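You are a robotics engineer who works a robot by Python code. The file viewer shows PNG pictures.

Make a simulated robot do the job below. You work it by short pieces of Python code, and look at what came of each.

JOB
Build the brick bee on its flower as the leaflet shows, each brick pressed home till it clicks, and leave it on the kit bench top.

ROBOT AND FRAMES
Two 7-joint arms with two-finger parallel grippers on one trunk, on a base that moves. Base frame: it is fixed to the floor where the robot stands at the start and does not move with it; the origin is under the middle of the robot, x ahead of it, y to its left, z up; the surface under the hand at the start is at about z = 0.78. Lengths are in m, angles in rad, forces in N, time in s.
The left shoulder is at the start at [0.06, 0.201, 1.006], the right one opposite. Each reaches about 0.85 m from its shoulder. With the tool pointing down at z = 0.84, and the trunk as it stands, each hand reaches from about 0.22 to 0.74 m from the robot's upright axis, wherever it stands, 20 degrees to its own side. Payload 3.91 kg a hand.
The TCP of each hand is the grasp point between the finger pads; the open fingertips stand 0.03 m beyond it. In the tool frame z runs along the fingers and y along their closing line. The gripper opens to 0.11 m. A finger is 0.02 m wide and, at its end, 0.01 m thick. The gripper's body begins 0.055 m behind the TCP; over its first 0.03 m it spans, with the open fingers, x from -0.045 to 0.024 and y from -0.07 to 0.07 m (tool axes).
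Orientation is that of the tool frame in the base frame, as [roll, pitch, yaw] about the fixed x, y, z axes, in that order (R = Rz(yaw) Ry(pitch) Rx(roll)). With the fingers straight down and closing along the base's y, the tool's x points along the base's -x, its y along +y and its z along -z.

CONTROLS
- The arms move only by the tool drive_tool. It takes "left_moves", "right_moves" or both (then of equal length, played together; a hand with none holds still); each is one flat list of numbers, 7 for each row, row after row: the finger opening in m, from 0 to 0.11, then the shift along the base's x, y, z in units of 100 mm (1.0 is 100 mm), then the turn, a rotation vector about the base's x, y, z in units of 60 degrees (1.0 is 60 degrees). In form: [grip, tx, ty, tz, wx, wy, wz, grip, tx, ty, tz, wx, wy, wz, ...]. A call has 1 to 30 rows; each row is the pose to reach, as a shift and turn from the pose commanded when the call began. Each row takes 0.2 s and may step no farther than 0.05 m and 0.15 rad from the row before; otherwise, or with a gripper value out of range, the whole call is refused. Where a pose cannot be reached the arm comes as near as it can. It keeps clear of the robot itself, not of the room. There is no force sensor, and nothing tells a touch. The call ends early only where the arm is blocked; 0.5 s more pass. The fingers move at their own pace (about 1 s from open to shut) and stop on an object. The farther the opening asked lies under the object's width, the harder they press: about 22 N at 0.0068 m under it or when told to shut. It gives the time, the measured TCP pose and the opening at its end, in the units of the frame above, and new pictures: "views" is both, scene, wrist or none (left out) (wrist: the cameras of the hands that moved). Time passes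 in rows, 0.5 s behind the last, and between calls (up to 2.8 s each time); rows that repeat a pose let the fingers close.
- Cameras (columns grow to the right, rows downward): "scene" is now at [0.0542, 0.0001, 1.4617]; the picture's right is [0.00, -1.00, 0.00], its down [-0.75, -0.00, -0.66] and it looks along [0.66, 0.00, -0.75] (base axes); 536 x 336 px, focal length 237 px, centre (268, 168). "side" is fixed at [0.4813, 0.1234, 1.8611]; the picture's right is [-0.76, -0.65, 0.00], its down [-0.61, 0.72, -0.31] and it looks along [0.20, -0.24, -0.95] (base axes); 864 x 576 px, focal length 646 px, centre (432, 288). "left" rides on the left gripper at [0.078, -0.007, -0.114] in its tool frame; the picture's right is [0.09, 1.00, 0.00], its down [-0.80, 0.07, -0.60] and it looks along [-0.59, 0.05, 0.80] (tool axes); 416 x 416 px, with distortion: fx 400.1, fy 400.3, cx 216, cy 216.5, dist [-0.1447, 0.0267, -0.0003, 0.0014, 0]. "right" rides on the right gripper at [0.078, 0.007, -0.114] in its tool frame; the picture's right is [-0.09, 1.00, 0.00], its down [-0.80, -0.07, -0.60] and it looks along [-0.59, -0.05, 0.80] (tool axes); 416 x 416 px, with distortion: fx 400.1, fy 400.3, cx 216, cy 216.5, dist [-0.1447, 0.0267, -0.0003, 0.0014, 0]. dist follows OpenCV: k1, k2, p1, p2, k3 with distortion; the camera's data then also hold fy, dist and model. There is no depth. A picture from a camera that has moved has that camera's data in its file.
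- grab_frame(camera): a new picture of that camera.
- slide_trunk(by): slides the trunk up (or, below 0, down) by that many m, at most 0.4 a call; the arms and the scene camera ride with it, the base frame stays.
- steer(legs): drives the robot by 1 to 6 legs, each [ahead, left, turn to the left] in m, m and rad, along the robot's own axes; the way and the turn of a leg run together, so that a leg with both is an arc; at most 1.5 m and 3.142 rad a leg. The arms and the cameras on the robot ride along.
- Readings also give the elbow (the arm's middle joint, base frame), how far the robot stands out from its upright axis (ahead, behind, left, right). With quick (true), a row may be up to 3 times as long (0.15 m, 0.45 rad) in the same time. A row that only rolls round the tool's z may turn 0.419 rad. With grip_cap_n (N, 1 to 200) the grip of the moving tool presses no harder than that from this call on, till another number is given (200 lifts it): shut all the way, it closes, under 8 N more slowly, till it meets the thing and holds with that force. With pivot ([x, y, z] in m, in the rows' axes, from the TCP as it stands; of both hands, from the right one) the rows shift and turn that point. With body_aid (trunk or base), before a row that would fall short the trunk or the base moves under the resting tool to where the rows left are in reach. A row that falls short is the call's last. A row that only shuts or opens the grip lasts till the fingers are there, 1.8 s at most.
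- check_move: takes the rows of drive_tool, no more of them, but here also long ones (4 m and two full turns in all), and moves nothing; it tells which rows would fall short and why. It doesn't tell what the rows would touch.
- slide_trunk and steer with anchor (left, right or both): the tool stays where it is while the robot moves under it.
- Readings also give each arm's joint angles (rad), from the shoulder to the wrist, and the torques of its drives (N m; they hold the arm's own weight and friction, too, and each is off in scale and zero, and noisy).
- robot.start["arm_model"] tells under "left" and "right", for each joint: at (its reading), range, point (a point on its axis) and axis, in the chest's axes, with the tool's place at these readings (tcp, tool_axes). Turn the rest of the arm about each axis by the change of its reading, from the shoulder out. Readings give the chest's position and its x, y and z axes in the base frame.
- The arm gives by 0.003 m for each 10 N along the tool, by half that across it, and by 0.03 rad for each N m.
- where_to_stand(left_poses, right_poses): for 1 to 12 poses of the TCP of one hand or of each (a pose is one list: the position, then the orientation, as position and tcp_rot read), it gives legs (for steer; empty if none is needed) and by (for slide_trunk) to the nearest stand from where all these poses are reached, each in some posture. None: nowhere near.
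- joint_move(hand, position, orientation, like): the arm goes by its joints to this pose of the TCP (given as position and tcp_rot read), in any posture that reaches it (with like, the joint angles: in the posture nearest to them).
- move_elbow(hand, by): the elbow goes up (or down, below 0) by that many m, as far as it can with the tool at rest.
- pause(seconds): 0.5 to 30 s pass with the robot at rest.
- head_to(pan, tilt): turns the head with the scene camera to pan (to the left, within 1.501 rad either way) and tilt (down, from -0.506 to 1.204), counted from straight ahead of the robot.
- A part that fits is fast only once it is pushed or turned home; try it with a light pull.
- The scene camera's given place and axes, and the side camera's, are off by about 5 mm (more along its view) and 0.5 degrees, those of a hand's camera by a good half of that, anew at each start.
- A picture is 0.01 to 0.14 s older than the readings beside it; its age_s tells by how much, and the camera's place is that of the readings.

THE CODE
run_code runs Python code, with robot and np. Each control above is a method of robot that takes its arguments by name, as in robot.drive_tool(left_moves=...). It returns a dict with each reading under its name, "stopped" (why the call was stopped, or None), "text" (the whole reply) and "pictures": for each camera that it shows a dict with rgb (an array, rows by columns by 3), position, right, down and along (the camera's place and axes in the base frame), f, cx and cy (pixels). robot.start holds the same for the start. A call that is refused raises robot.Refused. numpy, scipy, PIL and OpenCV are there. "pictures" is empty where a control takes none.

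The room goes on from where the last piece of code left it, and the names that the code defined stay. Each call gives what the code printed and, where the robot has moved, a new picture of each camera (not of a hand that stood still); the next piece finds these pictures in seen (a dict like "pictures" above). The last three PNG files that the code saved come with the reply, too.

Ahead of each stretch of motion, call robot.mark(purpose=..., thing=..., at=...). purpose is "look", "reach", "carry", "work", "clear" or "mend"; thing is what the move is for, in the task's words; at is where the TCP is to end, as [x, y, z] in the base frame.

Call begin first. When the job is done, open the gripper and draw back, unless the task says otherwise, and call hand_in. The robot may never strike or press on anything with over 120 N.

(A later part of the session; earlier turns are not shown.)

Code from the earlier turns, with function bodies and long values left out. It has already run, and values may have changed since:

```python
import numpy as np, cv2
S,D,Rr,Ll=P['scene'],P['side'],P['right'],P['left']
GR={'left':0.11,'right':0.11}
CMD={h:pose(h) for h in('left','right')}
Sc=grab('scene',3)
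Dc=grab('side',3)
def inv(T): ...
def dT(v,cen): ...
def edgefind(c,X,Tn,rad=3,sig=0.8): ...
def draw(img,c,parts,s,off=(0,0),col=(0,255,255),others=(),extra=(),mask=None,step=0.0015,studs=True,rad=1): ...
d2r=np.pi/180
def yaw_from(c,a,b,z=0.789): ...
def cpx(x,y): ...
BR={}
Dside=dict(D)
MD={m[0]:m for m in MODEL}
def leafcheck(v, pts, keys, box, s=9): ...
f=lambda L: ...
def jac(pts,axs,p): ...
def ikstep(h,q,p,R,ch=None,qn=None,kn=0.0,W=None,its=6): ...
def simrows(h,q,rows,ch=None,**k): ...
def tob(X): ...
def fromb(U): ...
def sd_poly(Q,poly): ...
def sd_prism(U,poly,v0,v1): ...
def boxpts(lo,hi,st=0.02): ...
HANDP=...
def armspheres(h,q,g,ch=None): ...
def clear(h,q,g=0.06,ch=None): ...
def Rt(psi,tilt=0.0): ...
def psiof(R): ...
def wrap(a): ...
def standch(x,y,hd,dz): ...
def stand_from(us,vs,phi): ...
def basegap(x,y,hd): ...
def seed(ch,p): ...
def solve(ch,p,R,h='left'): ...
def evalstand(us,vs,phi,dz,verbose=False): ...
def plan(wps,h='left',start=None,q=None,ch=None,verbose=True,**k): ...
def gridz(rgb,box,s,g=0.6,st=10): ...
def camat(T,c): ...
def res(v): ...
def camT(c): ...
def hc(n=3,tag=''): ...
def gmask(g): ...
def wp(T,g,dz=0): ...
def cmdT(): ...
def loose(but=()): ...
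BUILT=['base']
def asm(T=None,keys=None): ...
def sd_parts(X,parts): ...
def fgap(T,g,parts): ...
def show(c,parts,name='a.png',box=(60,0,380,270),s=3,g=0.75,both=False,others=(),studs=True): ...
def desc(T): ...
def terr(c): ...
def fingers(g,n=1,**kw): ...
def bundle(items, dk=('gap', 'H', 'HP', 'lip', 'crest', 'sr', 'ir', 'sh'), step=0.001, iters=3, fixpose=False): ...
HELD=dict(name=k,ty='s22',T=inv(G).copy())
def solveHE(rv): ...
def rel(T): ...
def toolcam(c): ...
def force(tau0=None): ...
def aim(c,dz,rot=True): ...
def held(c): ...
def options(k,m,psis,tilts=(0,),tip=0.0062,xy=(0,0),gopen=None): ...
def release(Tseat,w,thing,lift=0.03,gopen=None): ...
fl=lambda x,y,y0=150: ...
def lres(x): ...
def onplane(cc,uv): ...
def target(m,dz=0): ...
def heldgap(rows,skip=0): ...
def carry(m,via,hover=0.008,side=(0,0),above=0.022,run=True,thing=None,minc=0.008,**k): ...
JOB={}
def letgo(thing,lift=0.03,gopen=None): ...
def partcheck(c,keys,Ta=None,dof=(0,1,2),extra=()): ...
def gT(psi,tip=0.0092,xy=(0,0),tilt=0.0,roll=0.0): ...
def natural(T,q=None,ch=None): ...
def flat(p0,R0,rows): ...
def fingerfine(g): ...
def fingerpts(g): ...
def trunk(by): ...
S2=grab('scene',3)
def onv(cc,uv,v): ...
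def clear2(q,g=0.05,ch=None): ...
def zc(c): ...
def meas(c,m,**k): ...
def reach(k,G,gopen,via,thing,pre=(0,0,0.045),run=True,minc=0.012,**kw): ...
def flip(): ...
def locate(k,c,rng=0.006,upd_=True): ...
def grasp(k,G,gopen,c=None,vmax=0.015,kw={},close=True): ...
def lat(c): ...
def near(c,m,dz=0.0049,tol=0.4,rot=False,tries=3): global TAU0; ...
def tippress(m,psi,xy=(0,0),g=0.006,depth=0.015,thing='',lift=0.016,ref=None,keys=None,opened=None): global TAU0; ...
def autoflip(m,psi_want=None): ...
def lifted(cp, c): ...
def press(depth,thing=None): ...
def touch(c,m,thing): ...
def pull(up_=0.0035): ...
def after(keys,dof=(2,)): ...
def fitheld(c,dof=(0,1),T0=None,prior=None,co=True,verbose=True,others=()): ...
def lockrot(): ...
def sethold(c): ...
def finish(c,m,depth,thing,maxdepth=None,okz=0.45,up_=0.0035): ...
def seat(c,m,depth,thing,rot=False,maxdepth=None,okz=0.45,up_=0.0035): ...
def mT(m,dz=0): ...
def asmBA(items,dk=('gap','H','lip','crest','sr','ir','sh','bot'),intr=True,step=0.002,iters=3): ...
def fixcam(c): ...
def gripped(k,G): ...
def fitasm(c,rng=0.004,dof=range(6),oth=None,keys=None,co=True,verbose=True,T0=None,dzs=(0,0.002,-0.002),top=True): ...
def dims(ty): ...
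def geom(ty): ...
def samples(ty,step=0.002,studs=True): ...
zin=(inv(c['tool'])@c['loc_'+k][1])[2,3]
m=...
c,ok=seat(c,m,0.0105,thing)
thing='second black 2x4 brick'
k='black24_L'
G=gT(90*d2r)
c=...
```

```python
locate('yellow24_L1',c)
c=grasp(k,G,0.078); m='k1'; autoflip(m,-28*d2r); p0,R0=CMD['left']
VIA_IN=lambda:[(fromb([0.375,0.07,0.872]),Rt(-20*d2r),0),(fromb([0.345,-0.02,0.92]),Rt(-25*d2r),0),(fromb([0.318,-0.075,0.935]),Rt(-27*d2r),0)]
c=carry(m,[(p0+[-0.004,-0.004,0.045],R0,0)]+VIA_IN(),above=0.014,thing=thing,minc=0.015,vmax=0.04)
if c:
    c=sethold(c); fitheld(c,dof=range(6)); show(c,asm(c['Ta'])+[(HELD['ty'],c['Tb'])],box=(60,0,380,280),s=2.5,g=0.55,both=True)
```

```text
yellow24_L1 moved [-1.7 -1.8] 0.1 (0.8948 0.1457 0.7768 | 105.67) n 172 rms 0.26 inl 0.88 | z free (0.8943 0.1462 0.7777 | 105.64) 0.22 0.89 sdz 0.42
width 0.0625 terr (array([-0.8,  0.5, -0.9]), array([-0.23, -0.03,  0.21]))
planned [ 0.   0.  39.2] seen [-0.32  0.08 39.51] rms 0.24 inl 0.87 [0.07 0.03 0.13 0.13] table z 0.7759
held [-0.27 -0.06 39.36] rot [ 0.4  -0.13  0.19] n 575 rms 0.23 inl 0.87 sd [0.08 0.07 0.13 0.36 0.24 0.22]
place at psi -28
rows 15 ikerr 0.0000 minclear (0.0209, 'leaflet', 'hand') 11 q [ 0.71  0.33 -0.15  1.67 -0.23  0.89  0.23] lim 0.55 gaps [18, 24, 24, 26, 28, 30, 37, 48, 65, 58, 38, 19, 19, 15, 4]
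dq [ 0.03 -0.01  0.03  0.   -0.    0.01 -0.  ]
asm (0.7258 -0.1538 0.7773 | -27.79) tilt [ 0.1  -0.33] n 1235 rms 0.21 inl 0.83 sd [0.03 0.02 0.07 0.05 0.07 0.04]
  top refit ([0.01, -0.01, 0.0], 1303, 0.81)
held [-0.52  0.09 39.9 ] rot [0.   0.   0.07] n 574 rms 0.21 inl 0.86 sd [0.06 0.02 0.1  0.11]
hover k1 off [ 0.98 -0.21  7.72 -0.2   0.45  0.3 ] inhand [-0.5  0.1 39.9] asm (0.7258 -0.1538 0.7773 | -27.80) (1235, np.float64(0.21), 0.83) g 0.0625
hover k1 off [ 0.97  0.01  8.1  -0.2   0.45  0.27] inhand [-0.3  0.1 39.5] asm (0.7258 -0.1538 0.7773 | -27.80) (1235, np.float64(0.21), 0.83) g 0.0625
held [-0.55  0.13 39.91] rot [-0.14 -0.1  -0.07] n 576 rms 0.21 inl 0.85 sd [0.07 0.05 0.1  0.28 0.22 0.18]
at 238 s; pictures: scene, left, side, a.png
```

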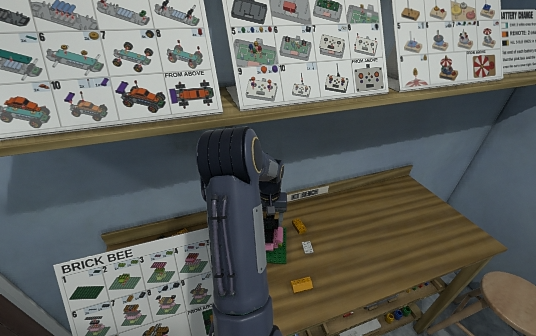

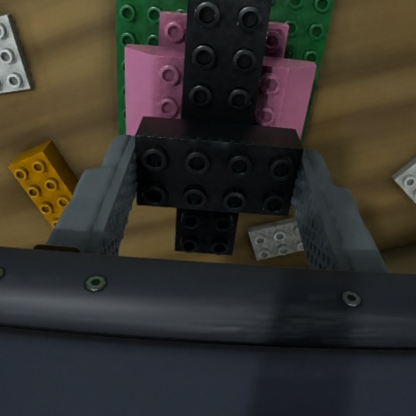

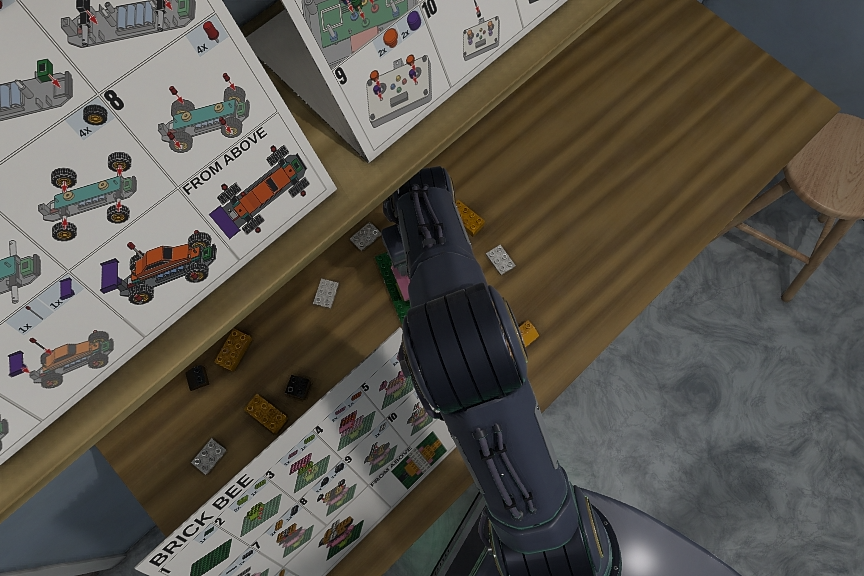

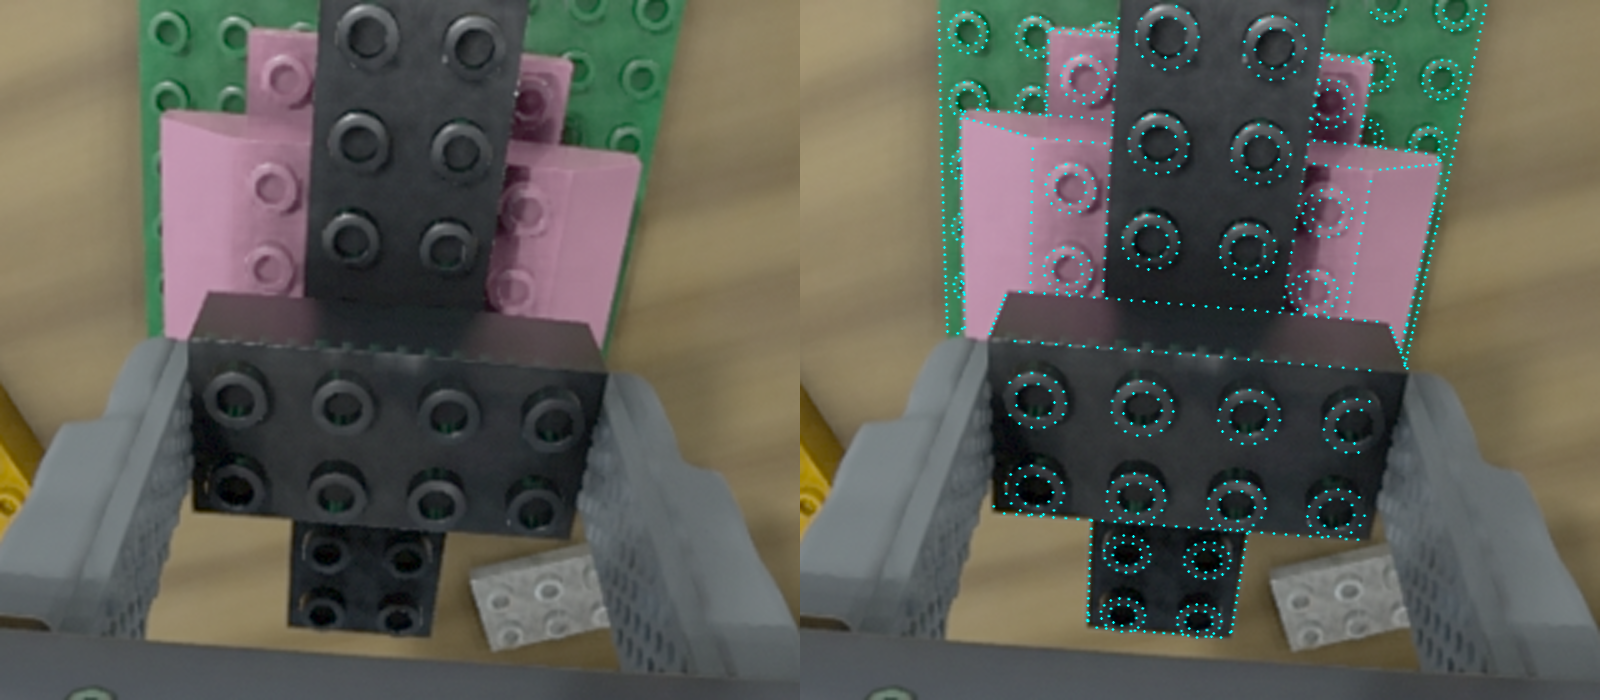

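```python
import inspect
c,ok=seat(c,m,0.009,thing)
print('ok',ok)
```

```text
near k1 off [ 0.14 -0.16  4.67 -0.15  0.41 -0.21] inhand [-0.3  0.1 39.5] asm (0.7272 -0.1541 0.7764 | -27.82) (1192, np.float64(0.22), 0.81) g 0.0625
touch k1 off [-0.04  0.03  3.1  -0.18  0.37 -0.17] inhand [-0.3  0.1 39.5] asm (0.7258 -0.1523 0.7769 | -27.87) (1173, np.float64(0.23), 0.83) g 0.0625
  F [1.1 1.4 3.7] zc 3.04
press k1 off [-0.07  0.01 -0.09 -0.29  0.23 -0.23] inhand [-0.3  0.1 39.5] asm (0.7278 -0.1522 0.7768 | -27.93) (1164, np.float64(0.22), 0.81) g 0.0625
  zc -0.12  tool over seat 39.43
  depth 0.009 F [ 0.2  2.8 19.7] travel since touch 3.18
pull k1 off [-0.07  0.01 -0.05 -0.28  0.23 -0.23] inhand [-0.3  0.1 39.5] asm (0.7256 -0.1523 0.7787 | -27.89) (1164, np.float64(0.22), 0.8) g 0.0625
  zc -0.09  tool over seat 39.46
  hand rose over the bench [-1.  -1.1  2.8] 0.97 holds
ok True
at 241 s; pictures: scene, left, side
```

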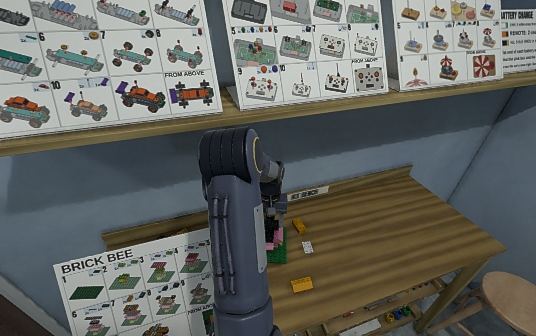

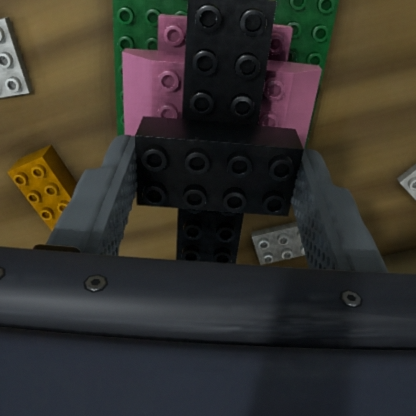

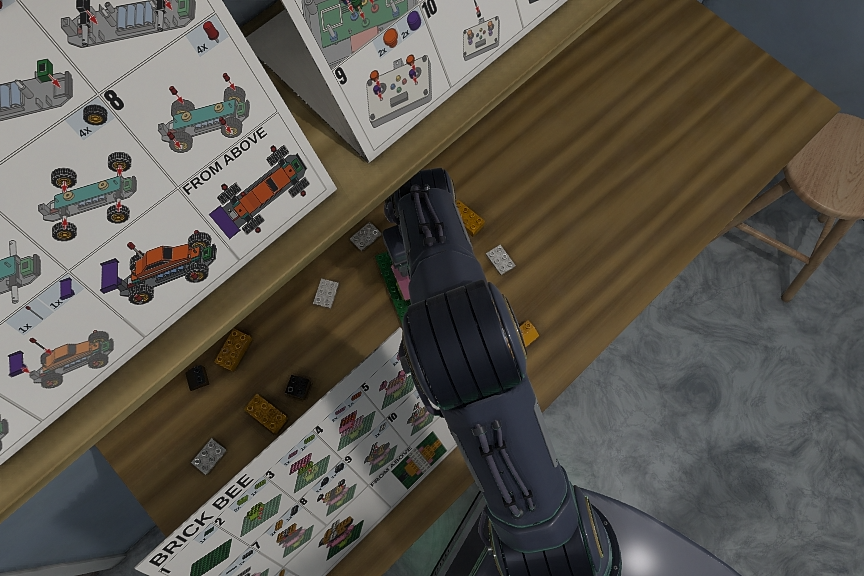

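```python
for k_ in MD:
    v=MD[k_]
    print(k_, [ (np.round(x[:3,3]*1000,1).tolist(), round(np.degrees(np.arctan2(x[1,0],x[0,0])))) if isinstance(x,np.ndarray) and x.shape==(4,4) else (x if not isinstance(x,dict) else list(x.keys())) for x in v])
for k_ in BR:
    v=BR[k_]
    print(k_, [ (np.round(x[:3,3],4).tolist(), round(np.degrees(np.arctan2(x[1,0],x[0,0])),1), np.round(tob(x[:3,3]),3).tolist()) if isinstance(x,np.ndarray) and x.shape==(4,4) else (x if not isinstance(x,dict) else list(x.keys())) for x in v])
print(BUILT)
```

```text
base ['base', 'p810', 0, 0, 0, 0]
stem1 ['stem1', 'b24', 0, 0, 1, 0]
leafA ['leafA', 's22', 0, -2, 1, 0]
leafB ['leafB', 's22', 0, 2, 1, 180]
stem2 ['stem2', 'b24', 0, 0, 4, 0]
pplate ['pplate', 'p46', 0, 0, 7, 0]
orange ['orange', 'b24', 0, 0, 8, 0]
petalA ['petalA', 's24', 0, -2, 8, 0]
petalB ['petalB', 's24', 0, 2, 8, 180]
petalC ['petalC', 's22', -3, 0, 8, -90]
petalD ['petalD', 's22', 3, 0, 8, 90]
legs ['legs', 'b24k', 0, 0, 11, 0]
bplate ['bplate', 'p28k', 0, 0, 14, 0]
y1 ['y1', 'b24', -2, 0, 15, 90]
k1 ['k1', 'b24k', 0, 0, 15, 90]
y2 ['y2', 'b24', 2, 0, 15, 90]
tail ['tail', 's22k', -4, 0, 15, -90]
chin ['chin', 'b22k', 4, 0, 15, 0]
w1 ['w1', 'p23', 0, -1.5, 18, 90]
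w2 ['w2', 'p23', 0, 1.5, 18, 90]
w3 ['w3', 'p23', 0, -2.5, 19, 90]
w4 ['w4', 'p23', 0, 2.5, 19, 90]
back ['back', 's24', -2, 0, 18, -90]
head ['head', 'b24', 3, 0, 18, 0]
yellow24_R ['b24', ([0.748, -0.2944, 0.7768], np.float64(178.9), [0.333, -0.258, 0.777])]
white_R ['p23', ([0.6533, -0.2758, 0.7768], np.float64(163.1), [0.237, -0.251, 0.777])]
yellowslope4 ['s24', ([0.5374, -0.1802, 0.7768], np.float64(-100.5), [0.111, -0.169, 0.777])]
green ['p810', ([0.7258, -0.1538, 0.7768], np.float64(-27.8), [0.295, -0.121, 0.777])]
white_far ['p23', ([0.8694, -0.1535, 0.7768], np.float64(-96.4), [0.438, -0.105, 0.777])]
white_mid ['p23', ([0.8484, -0.0285, 0.7768], np.float64(115.7), [0.403, 0.017, 0.777])]
yellow24_L1 ['b24', ([0.8948, 0.1457, 0.7768], np.float64(105.7), [0.429, 0.196, 0.777])]
black22 ['b22k', ([0.7674, 0.1232, 0.7768], np.float64(115.0), [0.305, 0.159, 0.777])]
yellow24_L2 ['b24', ([0.777, 0.1883, 0.7768], np.float64(-175.6), [0.308, 0.225, 0.777])]
blackslope ['s22k', ([0.9082, 0.2198, 0.7768], np.float64(151.4), [0.434, 0.271, 0.777])]
white_L ['p23', ([0.8006, 0.2951, 0.7768], np.float64(-86.4), [0.319, 0.333, 0.777])]
['base', 'leafA', 'stem1', 'leafB', 'stem2', 'pplate', 'orange', 'petalB', 'petalA', 'petalC', 'petalD', 'legs', 'bplate']
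at 241 s; pictures: none, as the robot has not moved
```

```python
import os,glob
for k_,v in list(globals().items()):
    if isinstance(v,dict) and 'rgb' in v:
        print(k_, np.shape(v['rgb']), np.round(v.get('position',[0,0,0]),3), v.get('tag'))
    elif isinstance(v,np.ndarray) and v.ndim==3:
        print('arr',k_,v.shape)
    elif isinstance(v,dict) and any(isinstance(x,dict) and 'rgb' in x for x in v.values()):
        print('dd',k_,[kk for kk,x in v.items() if isinstance(x,dict) and 'rgb' in x])
print(os.listdir('.'))
```

```text
dd seen ['scene', 'right', 'left', 'side']
dd P ['scene', 'right', 'left', 'side']
S (336, 536, 3) [0.054 0.    1.462] None
D (576, 864, 3) [0.481 0.123 1.861] None
Rr (416, 416, 3) [ 0.32  -0.379  1.19 ] None
Ll (416, 416, 3) [0.334 0.352 1.19 ] None
c (416, 416, 3) [ 0.653 -0.123  1.028] pull k1
Sc (336, 536, 3) [ 0.055 -0.001  1.462] None
Dc (576, 864, 3) [0.481 0.123 1.861] None
arr a (715, 440, 3)
Dside (576, 864, 3) [0.481 0.123 1.861] None
arr im (416, 416, 3)
arr a2 (840, 840, 3)
cc (416, 416, 3) [ 0.656 -0.124  1.03 ] after legs
A (416, 416, 3) [ 0.684 -0.252  0.936] press leafA
Bp (416, 416, 3) [ 0.682 -0.251  0.938] pull leafA
dd JOB ['near', 'press', 'touch']
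ct (416, 416, 3) [ 0.079 -0.007 -0.115] press leafA
cp (416, 416, 3) [ 0.696 -0.227  0.937] press stem1
S2 (336, 536, 3) [0.227 0.084 1.522] None
c0 (416, 416, 3) [ 0.654 -0.124  0.983] above pplate
c1 (416, 416, 3) [ 0.652 -0.123  0.98 ] tip pplate
old (416, 416, 3) [ 0.08  -0.007 -0.115] None
new (416, 416, 3) [ 0.08  -0.007 -0.115] None
c2 (416, 416, 3) [ 0.692 -0.144  1.014] after petalD
['now.json', '.link', 'lib9.py', 'lib3.py', '.new', 'a.png', 'lib4.py', '.mark', 'lib8.py', 'c.png', 'lib11.py', '.shown', 'lib10.py', 'lib6.py', 'lib2.py', 'printed.txt', 'lib5.py', 'LV.pkl', 'lib7.py', 'pics', 'lib1.py', 'b.png']
at 241 s; pictures: none, as the robot has not moved
```

```python
from PIL import Image
import cv2
Image.fromarray(np.clip(Ll['rgb'],0,255).astype(np.uint8)).resize((1040,1040),Image.LANCZOS).save('a.png')
Image.fromarray(np.clip(Sc['rgb'],0,255).astype(np.uint8)).resize((1340,840),Image.LANCZOS).save('b.png')
print(len(os.listdir('pics')), sorted(os.listdir('pics'))[:20])
```

```text
1242 ['000_left.json', '000_left.png', '000_right.json', '000_right.png', '000_scene.json', '000_scene.png', '000_side.json', '000_side.png', '001_left.json', '001_left.png', '001_right.json', '001_right.png', '001_scene.json', '001_scene.png', '001_side.json', '001_side.png', '006_left.json', '006_left.png', '006_right.json', '006_right.png']
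at 241 s; pictures: a.png, b.png
```

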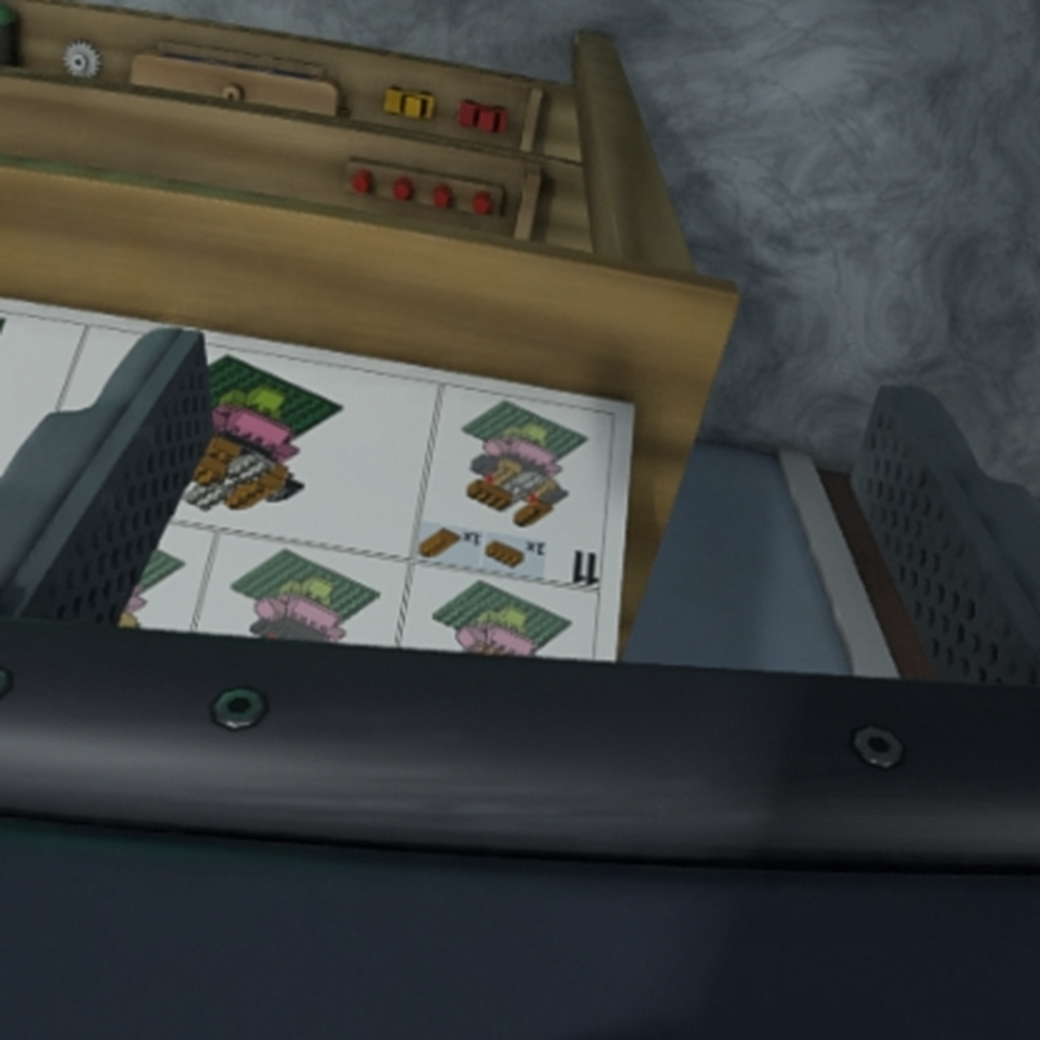

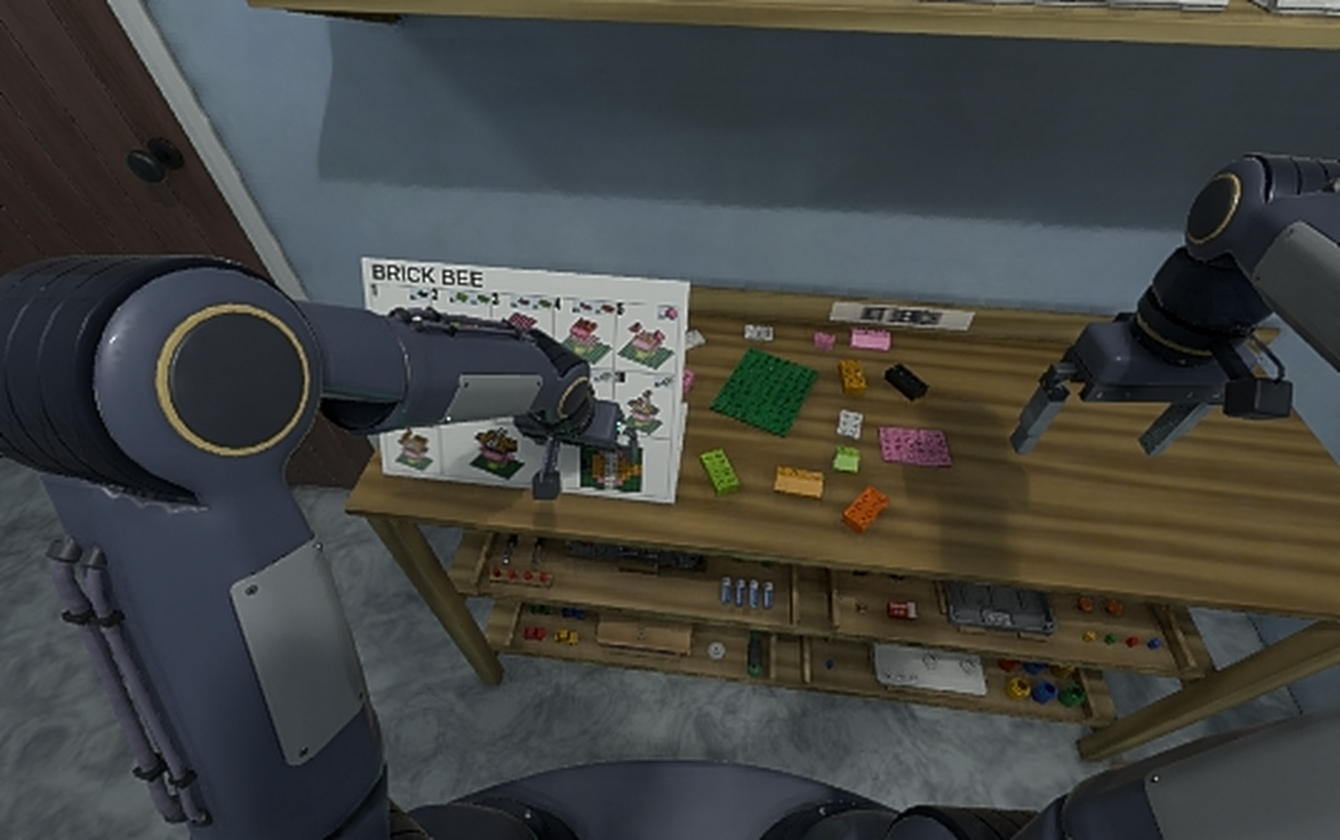

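```python
import pickle
LV_=pickle.load(open('LV.pkl','rb'))
print(type(LV_), len(LV_))
for i,v in (LV_.items() if isinstance(LV_,dict) else enumerate(LV_)):
    print(i, type(v), (np.shape(v['rgb']), np.round(v['position'],3)) if isinstance(v,dict) else '')
```

```text
<class 'list'> 6
0 <class 'dict'> ((416, 416, 3), array([0.502, 0.256, 1.124]))
1 <class 'dict'> ((416, 416, 3), array([0.483, 0.098, 1.124]))
2 <class 'dict'> ((416, 416, 3), array([0.442, 0.112, 1.053]))
3 <class 'dict'> ((416, 416, 3), array([0.457, 0.3  , 1.06 ]))
4 <class 'dict'> ((416, 416, 3), array([0.424, 0.326, 0.979]))
5 <class 'dict'> ((416, 416, 3), array([0.401, 0.124, 0.979]))
at 241 s; pictures: none, as the robot has not moved
```

```python
def up_(v,s=2.5):
    a_=np.clip(v['rgb'],0,255).astype(np.uint8)[:280][::-1,::-1]
    return np.array(Image.fromarray(a_).resize((int(416*s),int(280*s)),Image.LANCZOS))
Image.fromarray(np.vstack([up_(LV_[2]),up_(LV_[3])])).save('a.png')
Image.fromarray(np.vstack([up_(LV_[4]),up_(LV_[5])])).save('b.png')
```

```text
at 241 s; pictures: a.png, b.png
```

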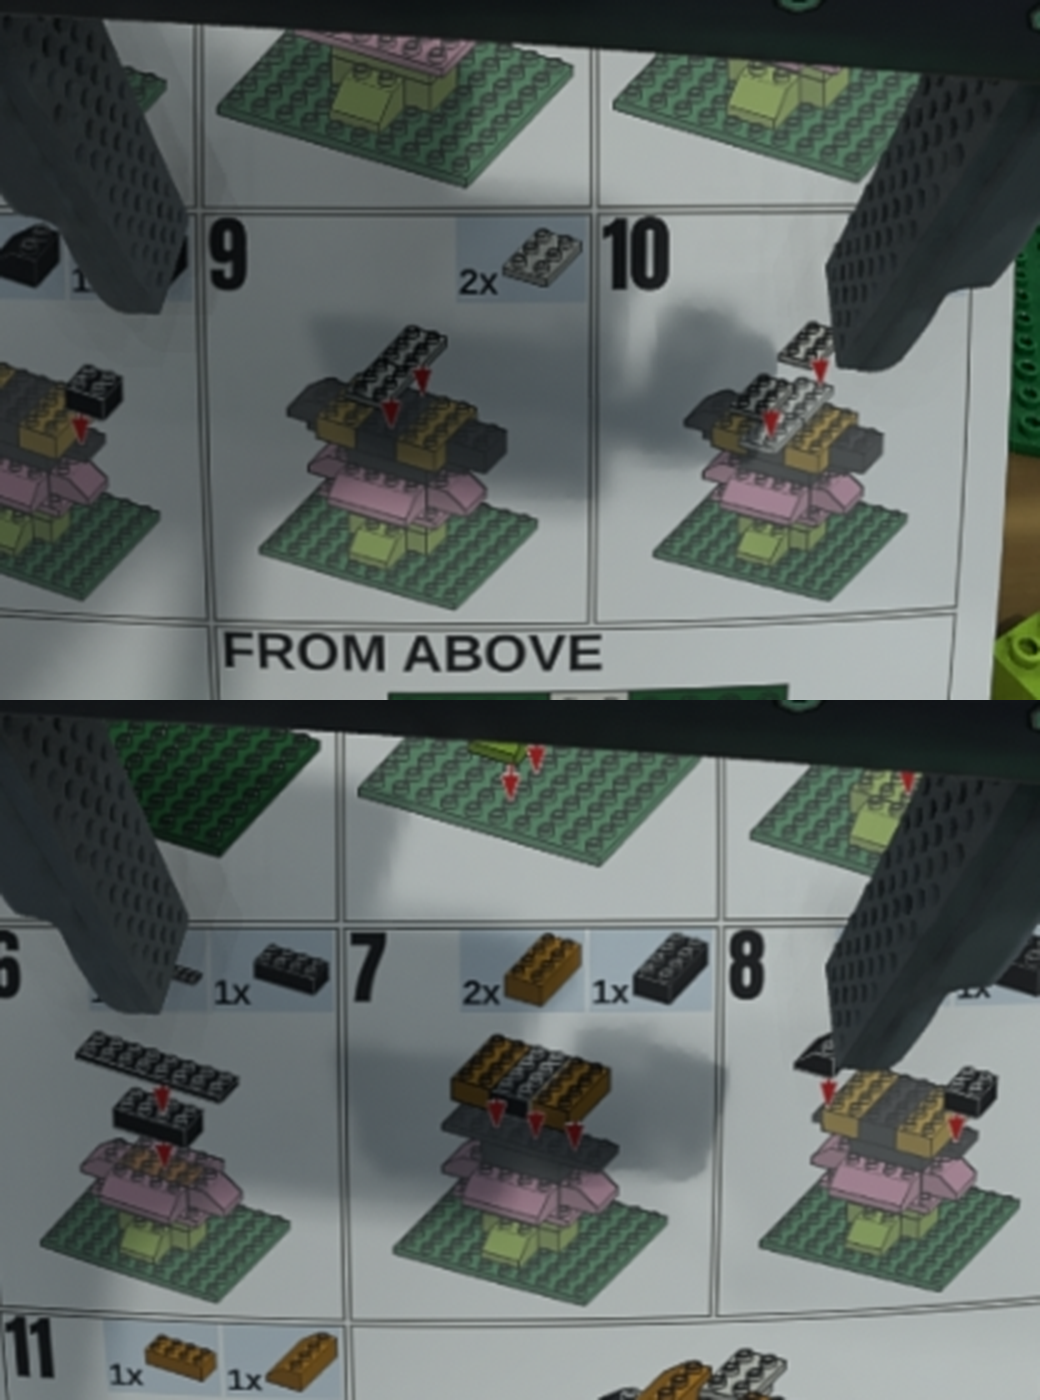

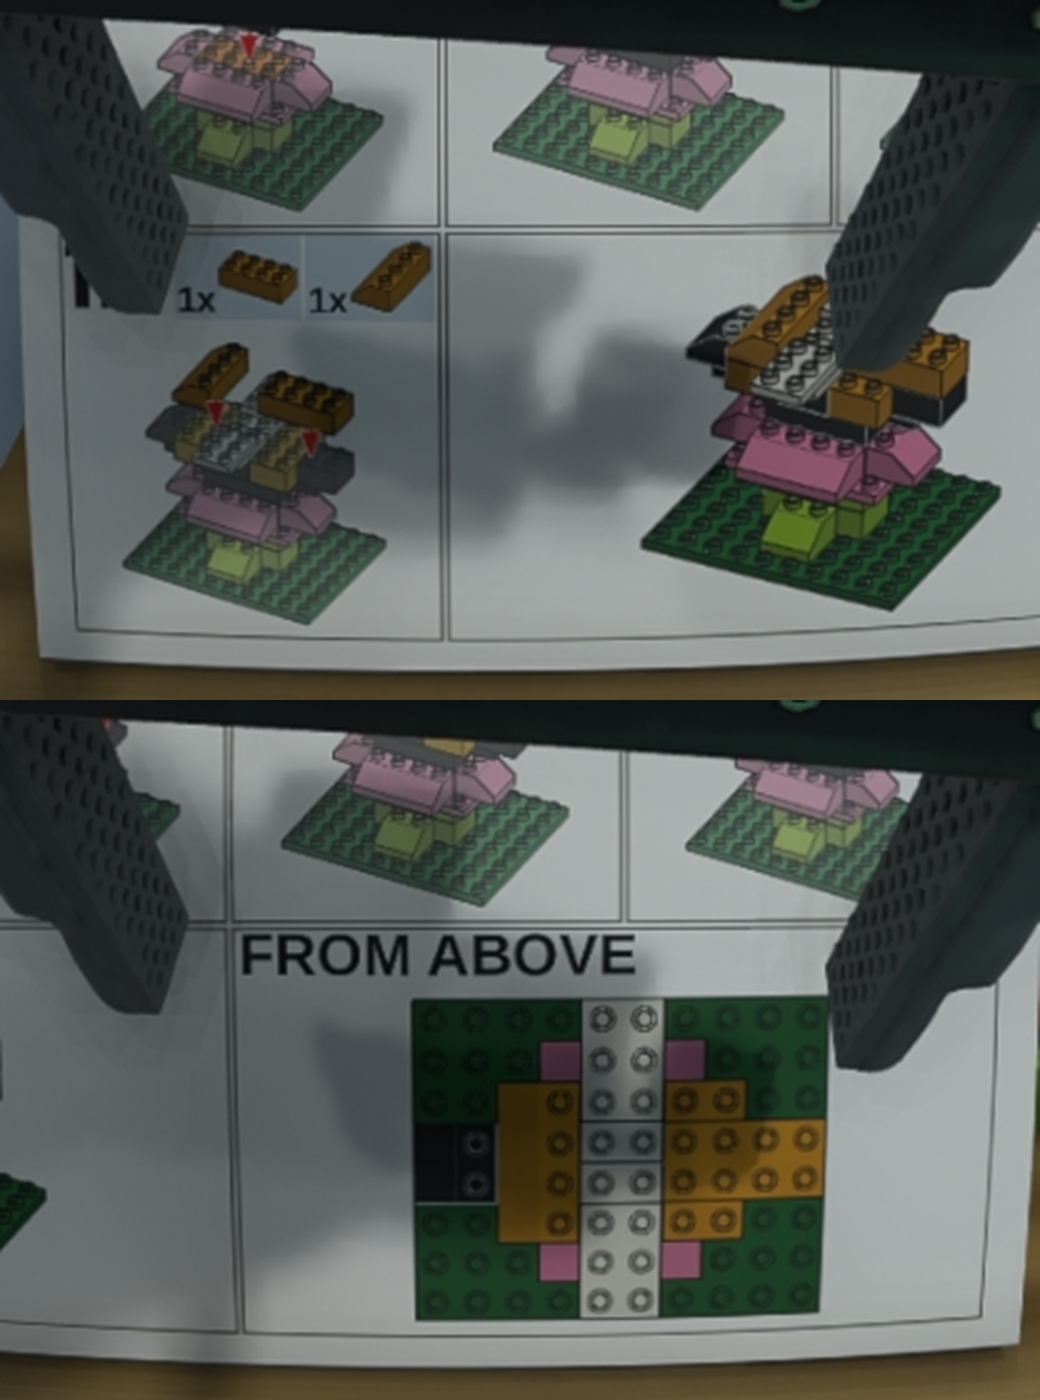

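```python
letgo(thing,lift=0.03)
print(BUILT[-3:], CMD['left'] if isinstance(CMD,dict) else type(CMD))
options('yellow24_L1','y1',(90,-90),tip=0.0092)
options('yellow24_L2','y2',(90,-90),tip=0.0092)
```

```text
['legs', 'bplate', 'k1'] (array([ 0.7256, -0.1539,  0.9429]), array([[-0.8849,  0.4658,  0.    ],
       [ 0.4658,  0.8849,  0.    ],
       [ 0.    ,  0.    , -1.    ]]))
Traceback (most recent call last):
  File "code103", line 3, in <module>
    options('yellow24_L1','y1',(90,-90),tip=0.0092)
    ~~~~~~~^^^^^^^^^^^^^^^^^^^^^^^^^^^^^^^^^^^^^^^^
KeyError: 'y'
at 243 s; pictures: scene, left, side
```

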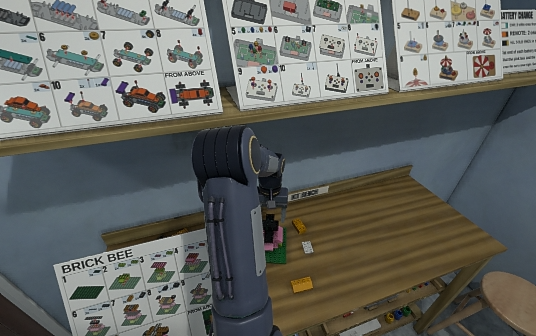

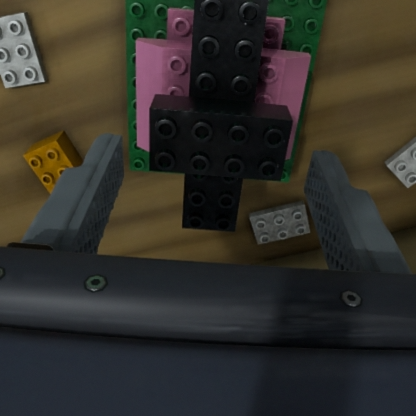

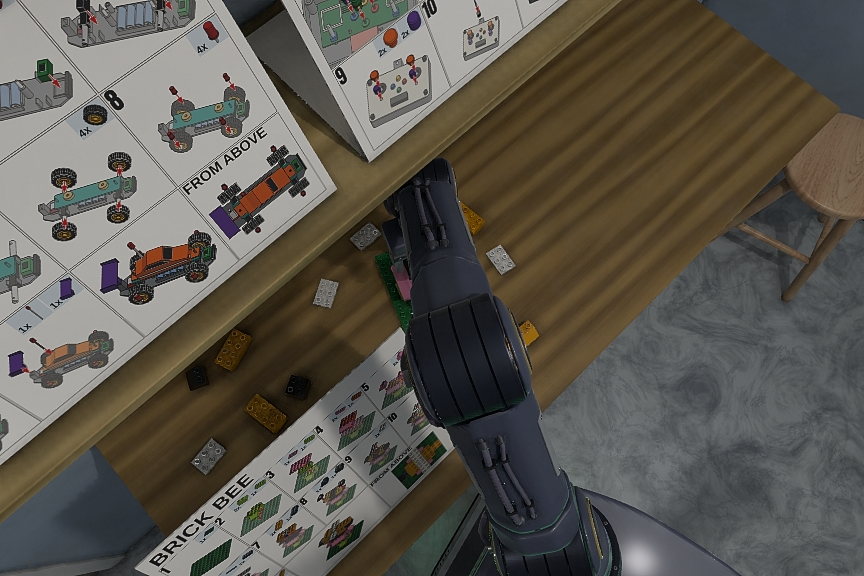

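```python
import re
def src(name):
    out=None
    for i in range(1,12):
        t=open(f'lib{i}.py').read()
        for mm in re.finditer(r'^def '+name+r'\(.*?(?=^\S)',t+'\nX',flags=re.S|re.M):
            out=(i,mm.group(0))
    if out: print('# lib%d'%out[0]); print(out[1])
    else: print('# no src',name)
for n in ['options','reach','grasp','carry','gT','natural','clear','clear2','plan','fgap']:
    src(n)
```

```text
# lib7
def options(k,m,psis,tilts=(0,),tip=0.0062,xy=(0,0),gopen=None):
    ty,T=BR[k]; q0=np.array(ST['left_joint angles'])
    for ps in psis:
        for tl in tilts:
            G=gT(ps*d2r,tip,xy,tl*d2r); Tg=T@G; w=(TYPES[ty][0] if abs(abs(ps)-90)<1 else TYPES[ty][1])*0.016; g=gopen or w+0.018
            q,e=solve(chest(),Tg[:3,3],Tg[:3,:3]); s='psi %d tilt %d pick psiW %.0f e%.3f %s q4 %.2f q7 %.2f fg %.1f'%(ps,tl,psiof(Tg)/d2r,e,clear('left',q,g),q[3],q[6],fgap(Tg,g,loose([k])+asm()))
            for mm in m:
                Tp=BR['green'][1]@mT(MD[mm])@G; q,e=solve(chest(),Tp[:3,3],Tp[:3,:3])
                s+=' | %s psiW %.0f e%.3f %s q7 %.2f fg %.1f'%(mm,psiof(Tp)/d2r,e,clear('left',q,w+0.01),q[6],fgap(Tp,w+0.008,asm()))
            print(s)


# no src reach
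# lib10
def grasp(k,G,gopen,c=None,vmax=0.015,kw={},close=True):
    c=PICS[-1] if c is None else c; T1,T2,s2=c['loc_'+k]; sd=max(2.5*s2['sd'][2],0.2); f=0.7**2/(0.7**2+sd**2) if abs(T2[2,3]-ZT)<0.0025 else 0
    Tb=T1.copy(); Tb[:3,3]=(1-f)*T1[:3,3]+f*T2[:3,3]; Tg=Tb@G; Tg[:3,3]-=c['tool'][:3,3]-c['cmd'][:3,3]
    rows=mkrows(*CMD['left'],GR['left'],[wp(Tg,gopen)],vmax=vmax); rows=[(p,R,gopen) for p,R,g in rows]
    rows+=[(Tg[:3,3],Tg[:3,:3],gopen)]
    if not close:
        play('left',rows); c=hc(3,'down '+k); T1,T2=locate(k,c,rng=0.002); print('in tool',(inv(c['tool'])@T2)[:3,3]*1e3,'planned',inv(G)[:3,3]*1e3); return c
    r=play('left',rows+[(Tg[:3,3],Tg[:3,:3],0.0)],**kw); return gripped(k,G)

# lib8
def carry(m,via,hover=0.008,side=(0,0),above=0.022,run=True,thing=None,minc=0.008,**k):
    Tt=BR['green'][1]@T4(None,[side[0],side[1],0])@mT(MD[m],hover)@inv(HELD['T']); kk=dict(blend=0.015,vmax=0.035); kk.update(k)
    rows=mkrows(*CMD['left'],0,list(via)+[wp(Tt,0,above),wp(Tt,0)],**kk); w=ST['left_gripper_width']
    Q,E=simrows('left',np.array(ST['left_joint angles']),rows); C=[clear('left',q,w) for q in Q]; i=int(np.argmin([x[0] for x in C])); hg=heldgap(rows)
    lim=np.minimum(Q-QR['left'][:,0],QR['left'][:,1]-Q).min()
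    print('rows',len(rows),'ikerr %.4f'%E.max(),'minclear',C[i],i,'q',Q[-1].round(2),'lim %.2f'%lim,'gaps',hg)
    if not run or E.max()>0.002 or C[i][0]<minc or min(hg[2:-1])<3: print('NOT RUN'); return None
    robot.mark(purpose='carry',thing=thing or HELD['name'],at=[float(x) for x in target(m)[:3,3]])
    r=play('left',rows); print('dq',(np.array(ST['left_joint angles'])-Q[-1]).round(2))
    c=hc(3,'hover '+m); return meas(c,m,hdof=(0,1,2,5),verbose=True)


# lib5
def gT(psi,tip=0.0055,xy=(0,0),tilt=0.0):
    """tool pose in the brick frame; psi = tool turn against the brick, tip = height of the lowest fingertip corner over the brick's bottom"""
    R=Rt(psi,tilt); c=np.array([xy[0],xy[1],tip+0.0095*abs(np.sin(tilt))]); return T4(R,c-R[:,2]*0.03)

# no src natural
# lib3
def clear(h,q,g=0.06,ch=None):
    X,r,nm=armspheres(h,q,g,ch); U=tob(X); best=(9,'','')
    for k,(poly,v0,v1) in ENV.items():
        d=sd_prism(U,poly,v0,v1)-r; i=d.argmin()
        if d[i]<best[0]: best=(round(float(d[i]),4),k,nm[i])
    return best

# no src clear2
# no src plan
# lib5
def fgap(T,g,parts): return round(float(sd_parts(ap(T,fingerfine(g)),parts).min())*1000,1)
at 243 s; pictures: none, as the robot has not moved
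```

```python
options('yellow24_L1',['y1','y2'],(90,-90),tip=0.0092)
options('yellow24_L2',['y1','y2'],(90,-90),tip=0.0092)
for k_ in ['yellow24_L1','yellow24_L2']:
    for ps in (90,-90):
        Tg=BR[k_][1]@gT(ps*d2r)
        try:
            print(k_,ps,round(psiof(Tg)/d2r), natural(Tg))
        except Exception as e: print('err',e)
print(VIA_IN())
```

```text
psi 90 tilt 0 pick psiW -164 e0.000 (-0.0342, 'wall', 'hand') q4 1.14 q7 -2.97 fg 9.3 | y1 psiW 152 e0.000 (0.0547, 'shelf', 'fore2') q7 -2.85 fg 6.4 | y2 psiW 152 e0.000 (0.0305, 'shelf', 'fore1') q7 -2.92 fg 6.4
psi -90 tilt 0 pick psiW 16 e0.000 (0.0105, 'splash', 'finger') q4 1.14 q7 0.12 fg 9.3 | y1 psiW -28 e0.000 (0.055, 'leaflet', 'hand') q7 0.26 fg 6.4 | y2 psiW -28 e0.000 (0.0317, 'shelf', 'fore1') q7 0.20 fg 6.4
psi 90 tilt 0 pick psiW -86 e0.000 (0.0054, 'foot', 'finger') q4 1.65 q7 -1.82 fg 29.7 | y1 psiW 152 e0.000 (0.0547, 'shelf', 'fore2') q7 -2.85 fg 6.4 | y2 psiW 152 e0.000 (0.0305, 'shelf', 'fore1') q7 -2.92 fg 6.4
psi -90 tilt 0 pick psiW 94 e0.000 (0.0054, 'foot', 'finger') q4 1.65 q7 1.32 fg 29.7 | y1 psiW -28 e0.000 (0.055, 'leaflet', 'hand') q7 0.26 fg 6.4 | y2 psiW -28 e0.000 (0.0317, 'shelf', 'fore1') q7 0.20 fg 6.4
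yellow24_L1 90 -164 (array([ 1.7499,  0.7356,  0.298 ,  1.1449, -0.2505,  0.941 , -2.8791]), np.float64(2.085093026464544e-10))
yellow24_L1 -90 16 (array([ 1.4498,  0.7317, -0.2578,  1.1445,  0.2306,  0.9391, -0.0068]), np.float64(2.946663059762551e-10))
yellow24_L2 90 -86 (array([ 1.7427,  0.4983,  0.0156,  1.6529,  0.078 ,  0.6456, -1.8412]), np.float64(1.4747403432128917e-10))
yellow24_L2 -90 94 (array([ 1.3755,  0.5434, -0.4931,  1.6527,  0.4951,  0.7037,  0.9877]), np.float64(9.03762863216112e-11))
[(array([0.8265, 0.0271, 0.872 ]), array([[-0.9397,  0.342 ,  0.    ],
       [ 0.342 ,  0.9397,  0.    ],
       [ 0.    ,  0.    , -1.    ]]), 0), (array([ 0.7865, -0.0589,  0.92  ]), array([[-0.9063,  0.4226,  0.    ],
       [ 0.4226,  0.9063,  0.    ],
       [ 0.    ,  0.    , -1.    ]]), 0), (array([ 0.7535, -0.1105,  0.935 ]), array([[-0.891,  0.454,  0.   ],
       [ 0.454,  0.891,  0.   ],
       [ 0.   ,  0.   , -1.   ]]), 0)]
at 243 s; pictures: none, as the robot has not moved
```

```python
print(HANDP.shape)
for z0 in np.arange(-0.16,-0.05,0.01):
    s_=HANDP[(HANDP[:,2]>=z0-1e-6)&(HANDP[:,2]<z0+0.01-1e-6)]
    if len(s_): print(round(z0,3), s_[:,:2].min(0).round(3), s_[:,:2].max(0).round(3), len(s_))
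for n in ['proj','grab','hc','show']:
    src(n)
print([k for k in S2.keys()], [k for k in Dside.keys()])
```

```text
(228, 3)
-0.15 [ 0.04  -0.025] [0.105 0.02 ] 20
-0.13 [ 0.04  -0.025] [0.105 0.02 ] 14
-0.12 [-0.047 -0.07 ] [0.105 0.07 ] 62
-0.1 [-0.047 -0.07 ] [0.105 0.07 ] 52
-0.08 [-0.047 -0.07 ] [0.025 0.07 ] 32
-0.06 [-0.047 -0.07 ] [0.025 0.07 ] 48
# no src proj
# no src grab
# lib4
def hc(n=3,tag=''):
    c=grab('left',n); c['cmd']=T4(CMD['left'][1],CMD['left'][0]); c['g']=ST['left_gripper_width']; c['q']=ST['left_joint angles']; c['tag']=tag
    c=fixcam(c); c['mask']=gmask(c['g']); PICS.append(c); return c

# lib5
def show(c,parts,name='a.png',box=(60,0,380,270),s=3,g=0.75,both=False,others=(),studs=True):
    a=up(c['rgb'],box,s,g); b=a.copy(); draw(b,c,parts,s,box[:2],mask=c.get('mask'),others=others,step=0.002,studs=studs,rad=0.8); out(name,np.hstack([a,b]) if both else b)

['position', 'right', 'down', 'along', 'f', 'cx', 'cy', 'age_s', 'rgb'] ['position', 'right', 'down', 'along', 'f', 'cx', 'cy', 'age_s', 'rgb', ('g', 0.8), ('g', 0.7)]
at 243 s; pictures: none, as the robot has not moved
```

```python
print(np.round(HANDP[np.abs(HANDP[:,2]+0.055)<0.004][:,:2],3).tolist())
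Image.fromarray(np.clip(Dc['rgb'],0,255).astype(np.uint8)).resize((1296,864),Image.LANCZOS).save('a.png')
a_=np.clip(Sc['rgb'],0,255).astype(np.float64)[60:200,390:536]
a_=255*(a_/255)**0.6
Image.fromarray(a_.astype(np.uint8)).resize((146*7,140*7),Image.LANCZOS).save('b.png')
```

```text
[[-0.025, -0.07], [-0.025, -0.053], [-0.025, -0.035], [-0.025, -0.018], [-0.025, 0.0], [-0.025, 0.018], [-0.025, 0.035], [-0.025, 0.053], [-0.025, 0.07], [-0.008, -0.07], [-0.008, -0.053], [-0.008, -0.035], [-0.008, -0.018], [-0.008, 0.0], [-0.008, 0.018], [-0.008, 0.035], [-0.008, 0.053], [-0.008, 0.07], [0.008, -0.07], [0.008, -0.053], [0.008, -0.035], [0.008, -0.018], [0.008, 0.0], [0.008, 0.018], [0.008, 0.035], [0.008, 0.053], [0.008, 0.07], [0.025, -0.07], [0.025, -0.053], [0.025, -0.035], [0.025, -0.018], [0.025, 0.0], [0.025, 0.018], [0.025, 0.035], [0.025, 0.053], [0.025, 0.07], [-0.047, -0.03], [-0.047, -0.01], [-0.047, 0.01], [-0.047, 0.03], [-0.036, -0.03], [-0.036, -0.01], [-0.036, 0.01], [-0.036, 0.03], [-0.025, -0.03], [-0.025, -0.01], [-0.025, 0.01], [-0.025, 0.03]]
at 243 s; pictures: a.png, b.png
```

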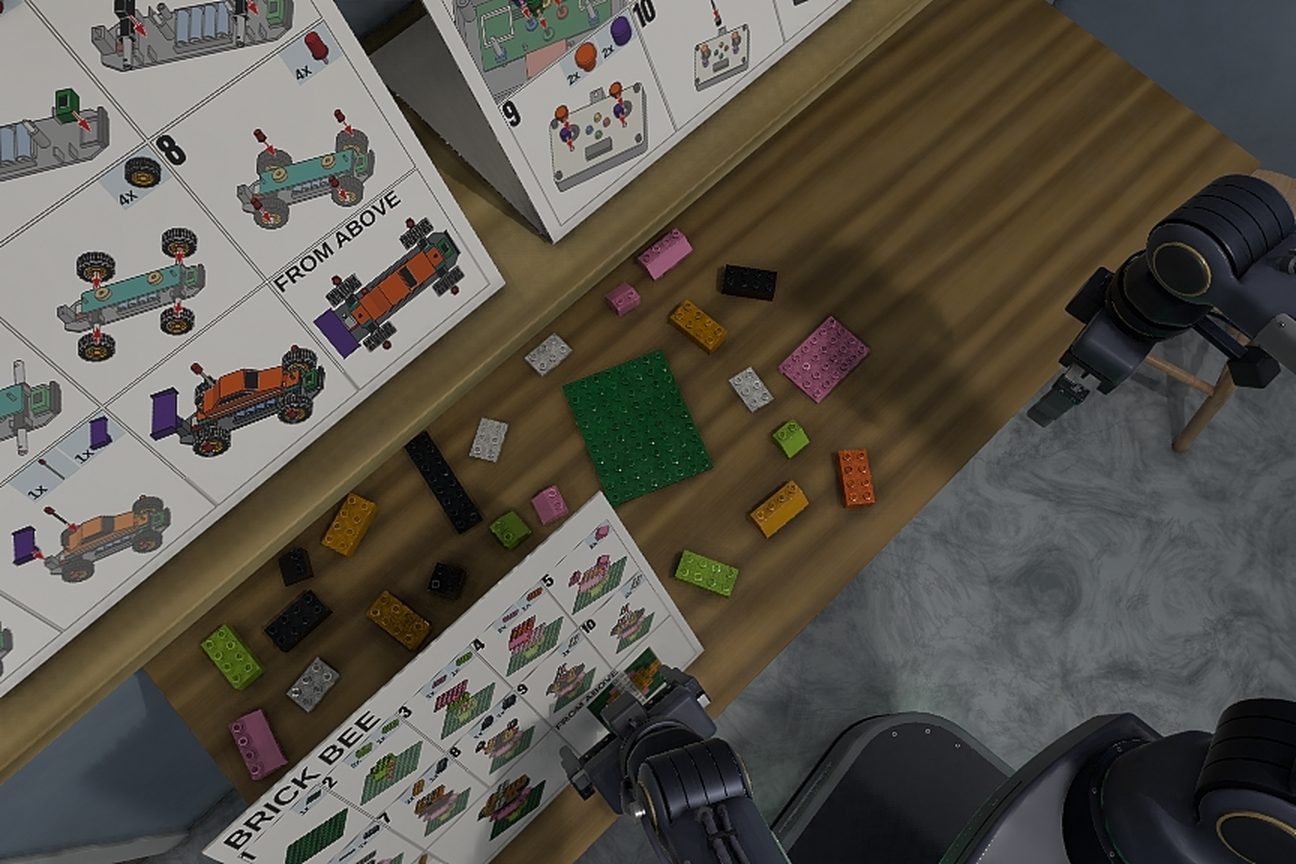

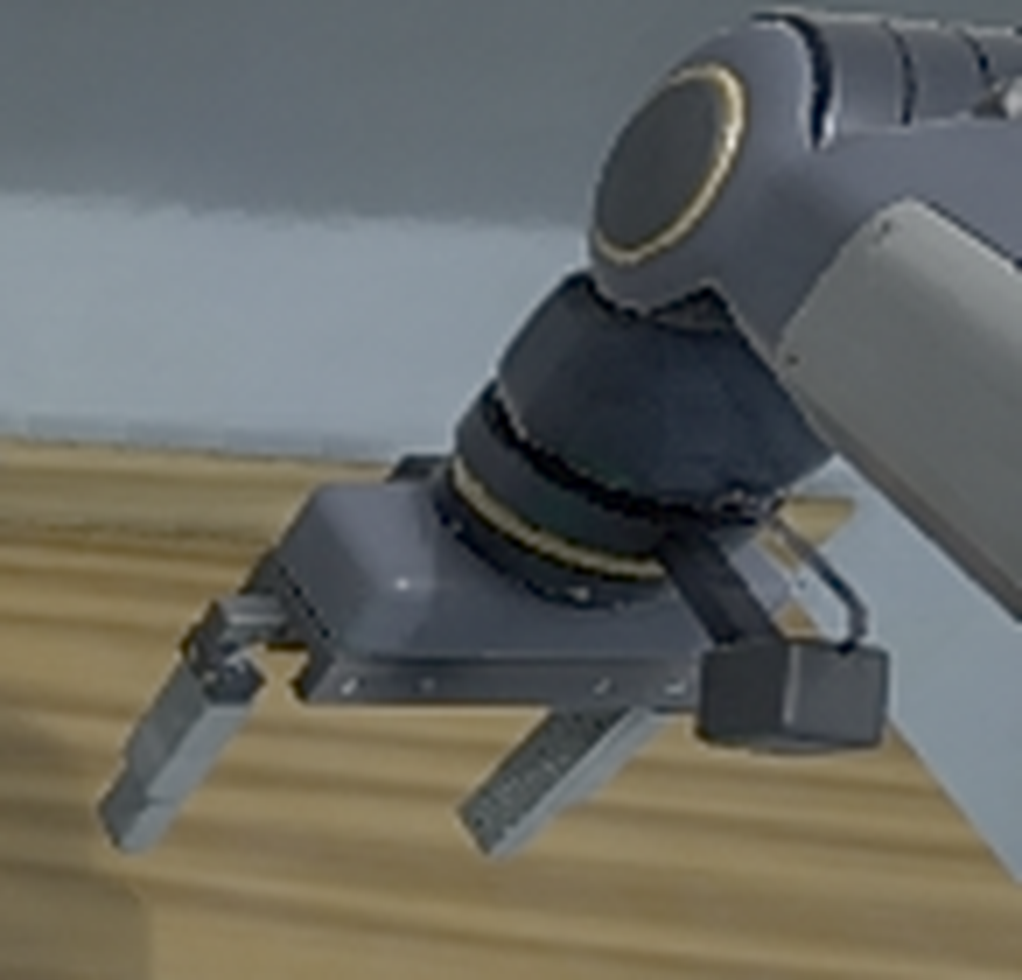

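```python
k='yellow24_L1'; m='y1'; thing='first yellow 2x4 brick'
G=gT(-90*d2r); gopen=0.08
via=[(fromb([0.335,-0.035,0.941]),Rt(-27*d2r),gopen),(fromb([0.37,0.05,0.90]),Rt(-17*d2r),gopen),(fromb([0.405,0.14,0.872]),Rt(5*d2r),gopen)]
c=reach(k,G,gopen,via,thing,run=False)
print(GR, JOB['down'])
```

```text
rows 11 ikerr 0.0000 minclear (0.0157, 'wall', 'hand') at 10 end (0.0157, 'wall', 'hand') q [ 1.42  0.65 -0.31  1.15  0.24  1.02 -0.01] lim 0.83 j 1
finger gaps [12, 12, 12, 40, 71, 65, 53, 43, 35, 29, 27]
rows 5 ikerr 0.0000 minclear (0.0108, 'splash', 'finger') at 4 end (0.0108, 'splash', 'finger') q [ 1.43  0.73 -0.29  1.14  0.26  0.94 -0.02] lim 0.82 j 1
at grasp ['72 fore1', '39 upper', '10 finger'] fgap 10.0
NOT RUN
{'left': 0.076, 'right': 0.11} 0.0389
at 243 s; pictures: none, as the robot has not moved
```

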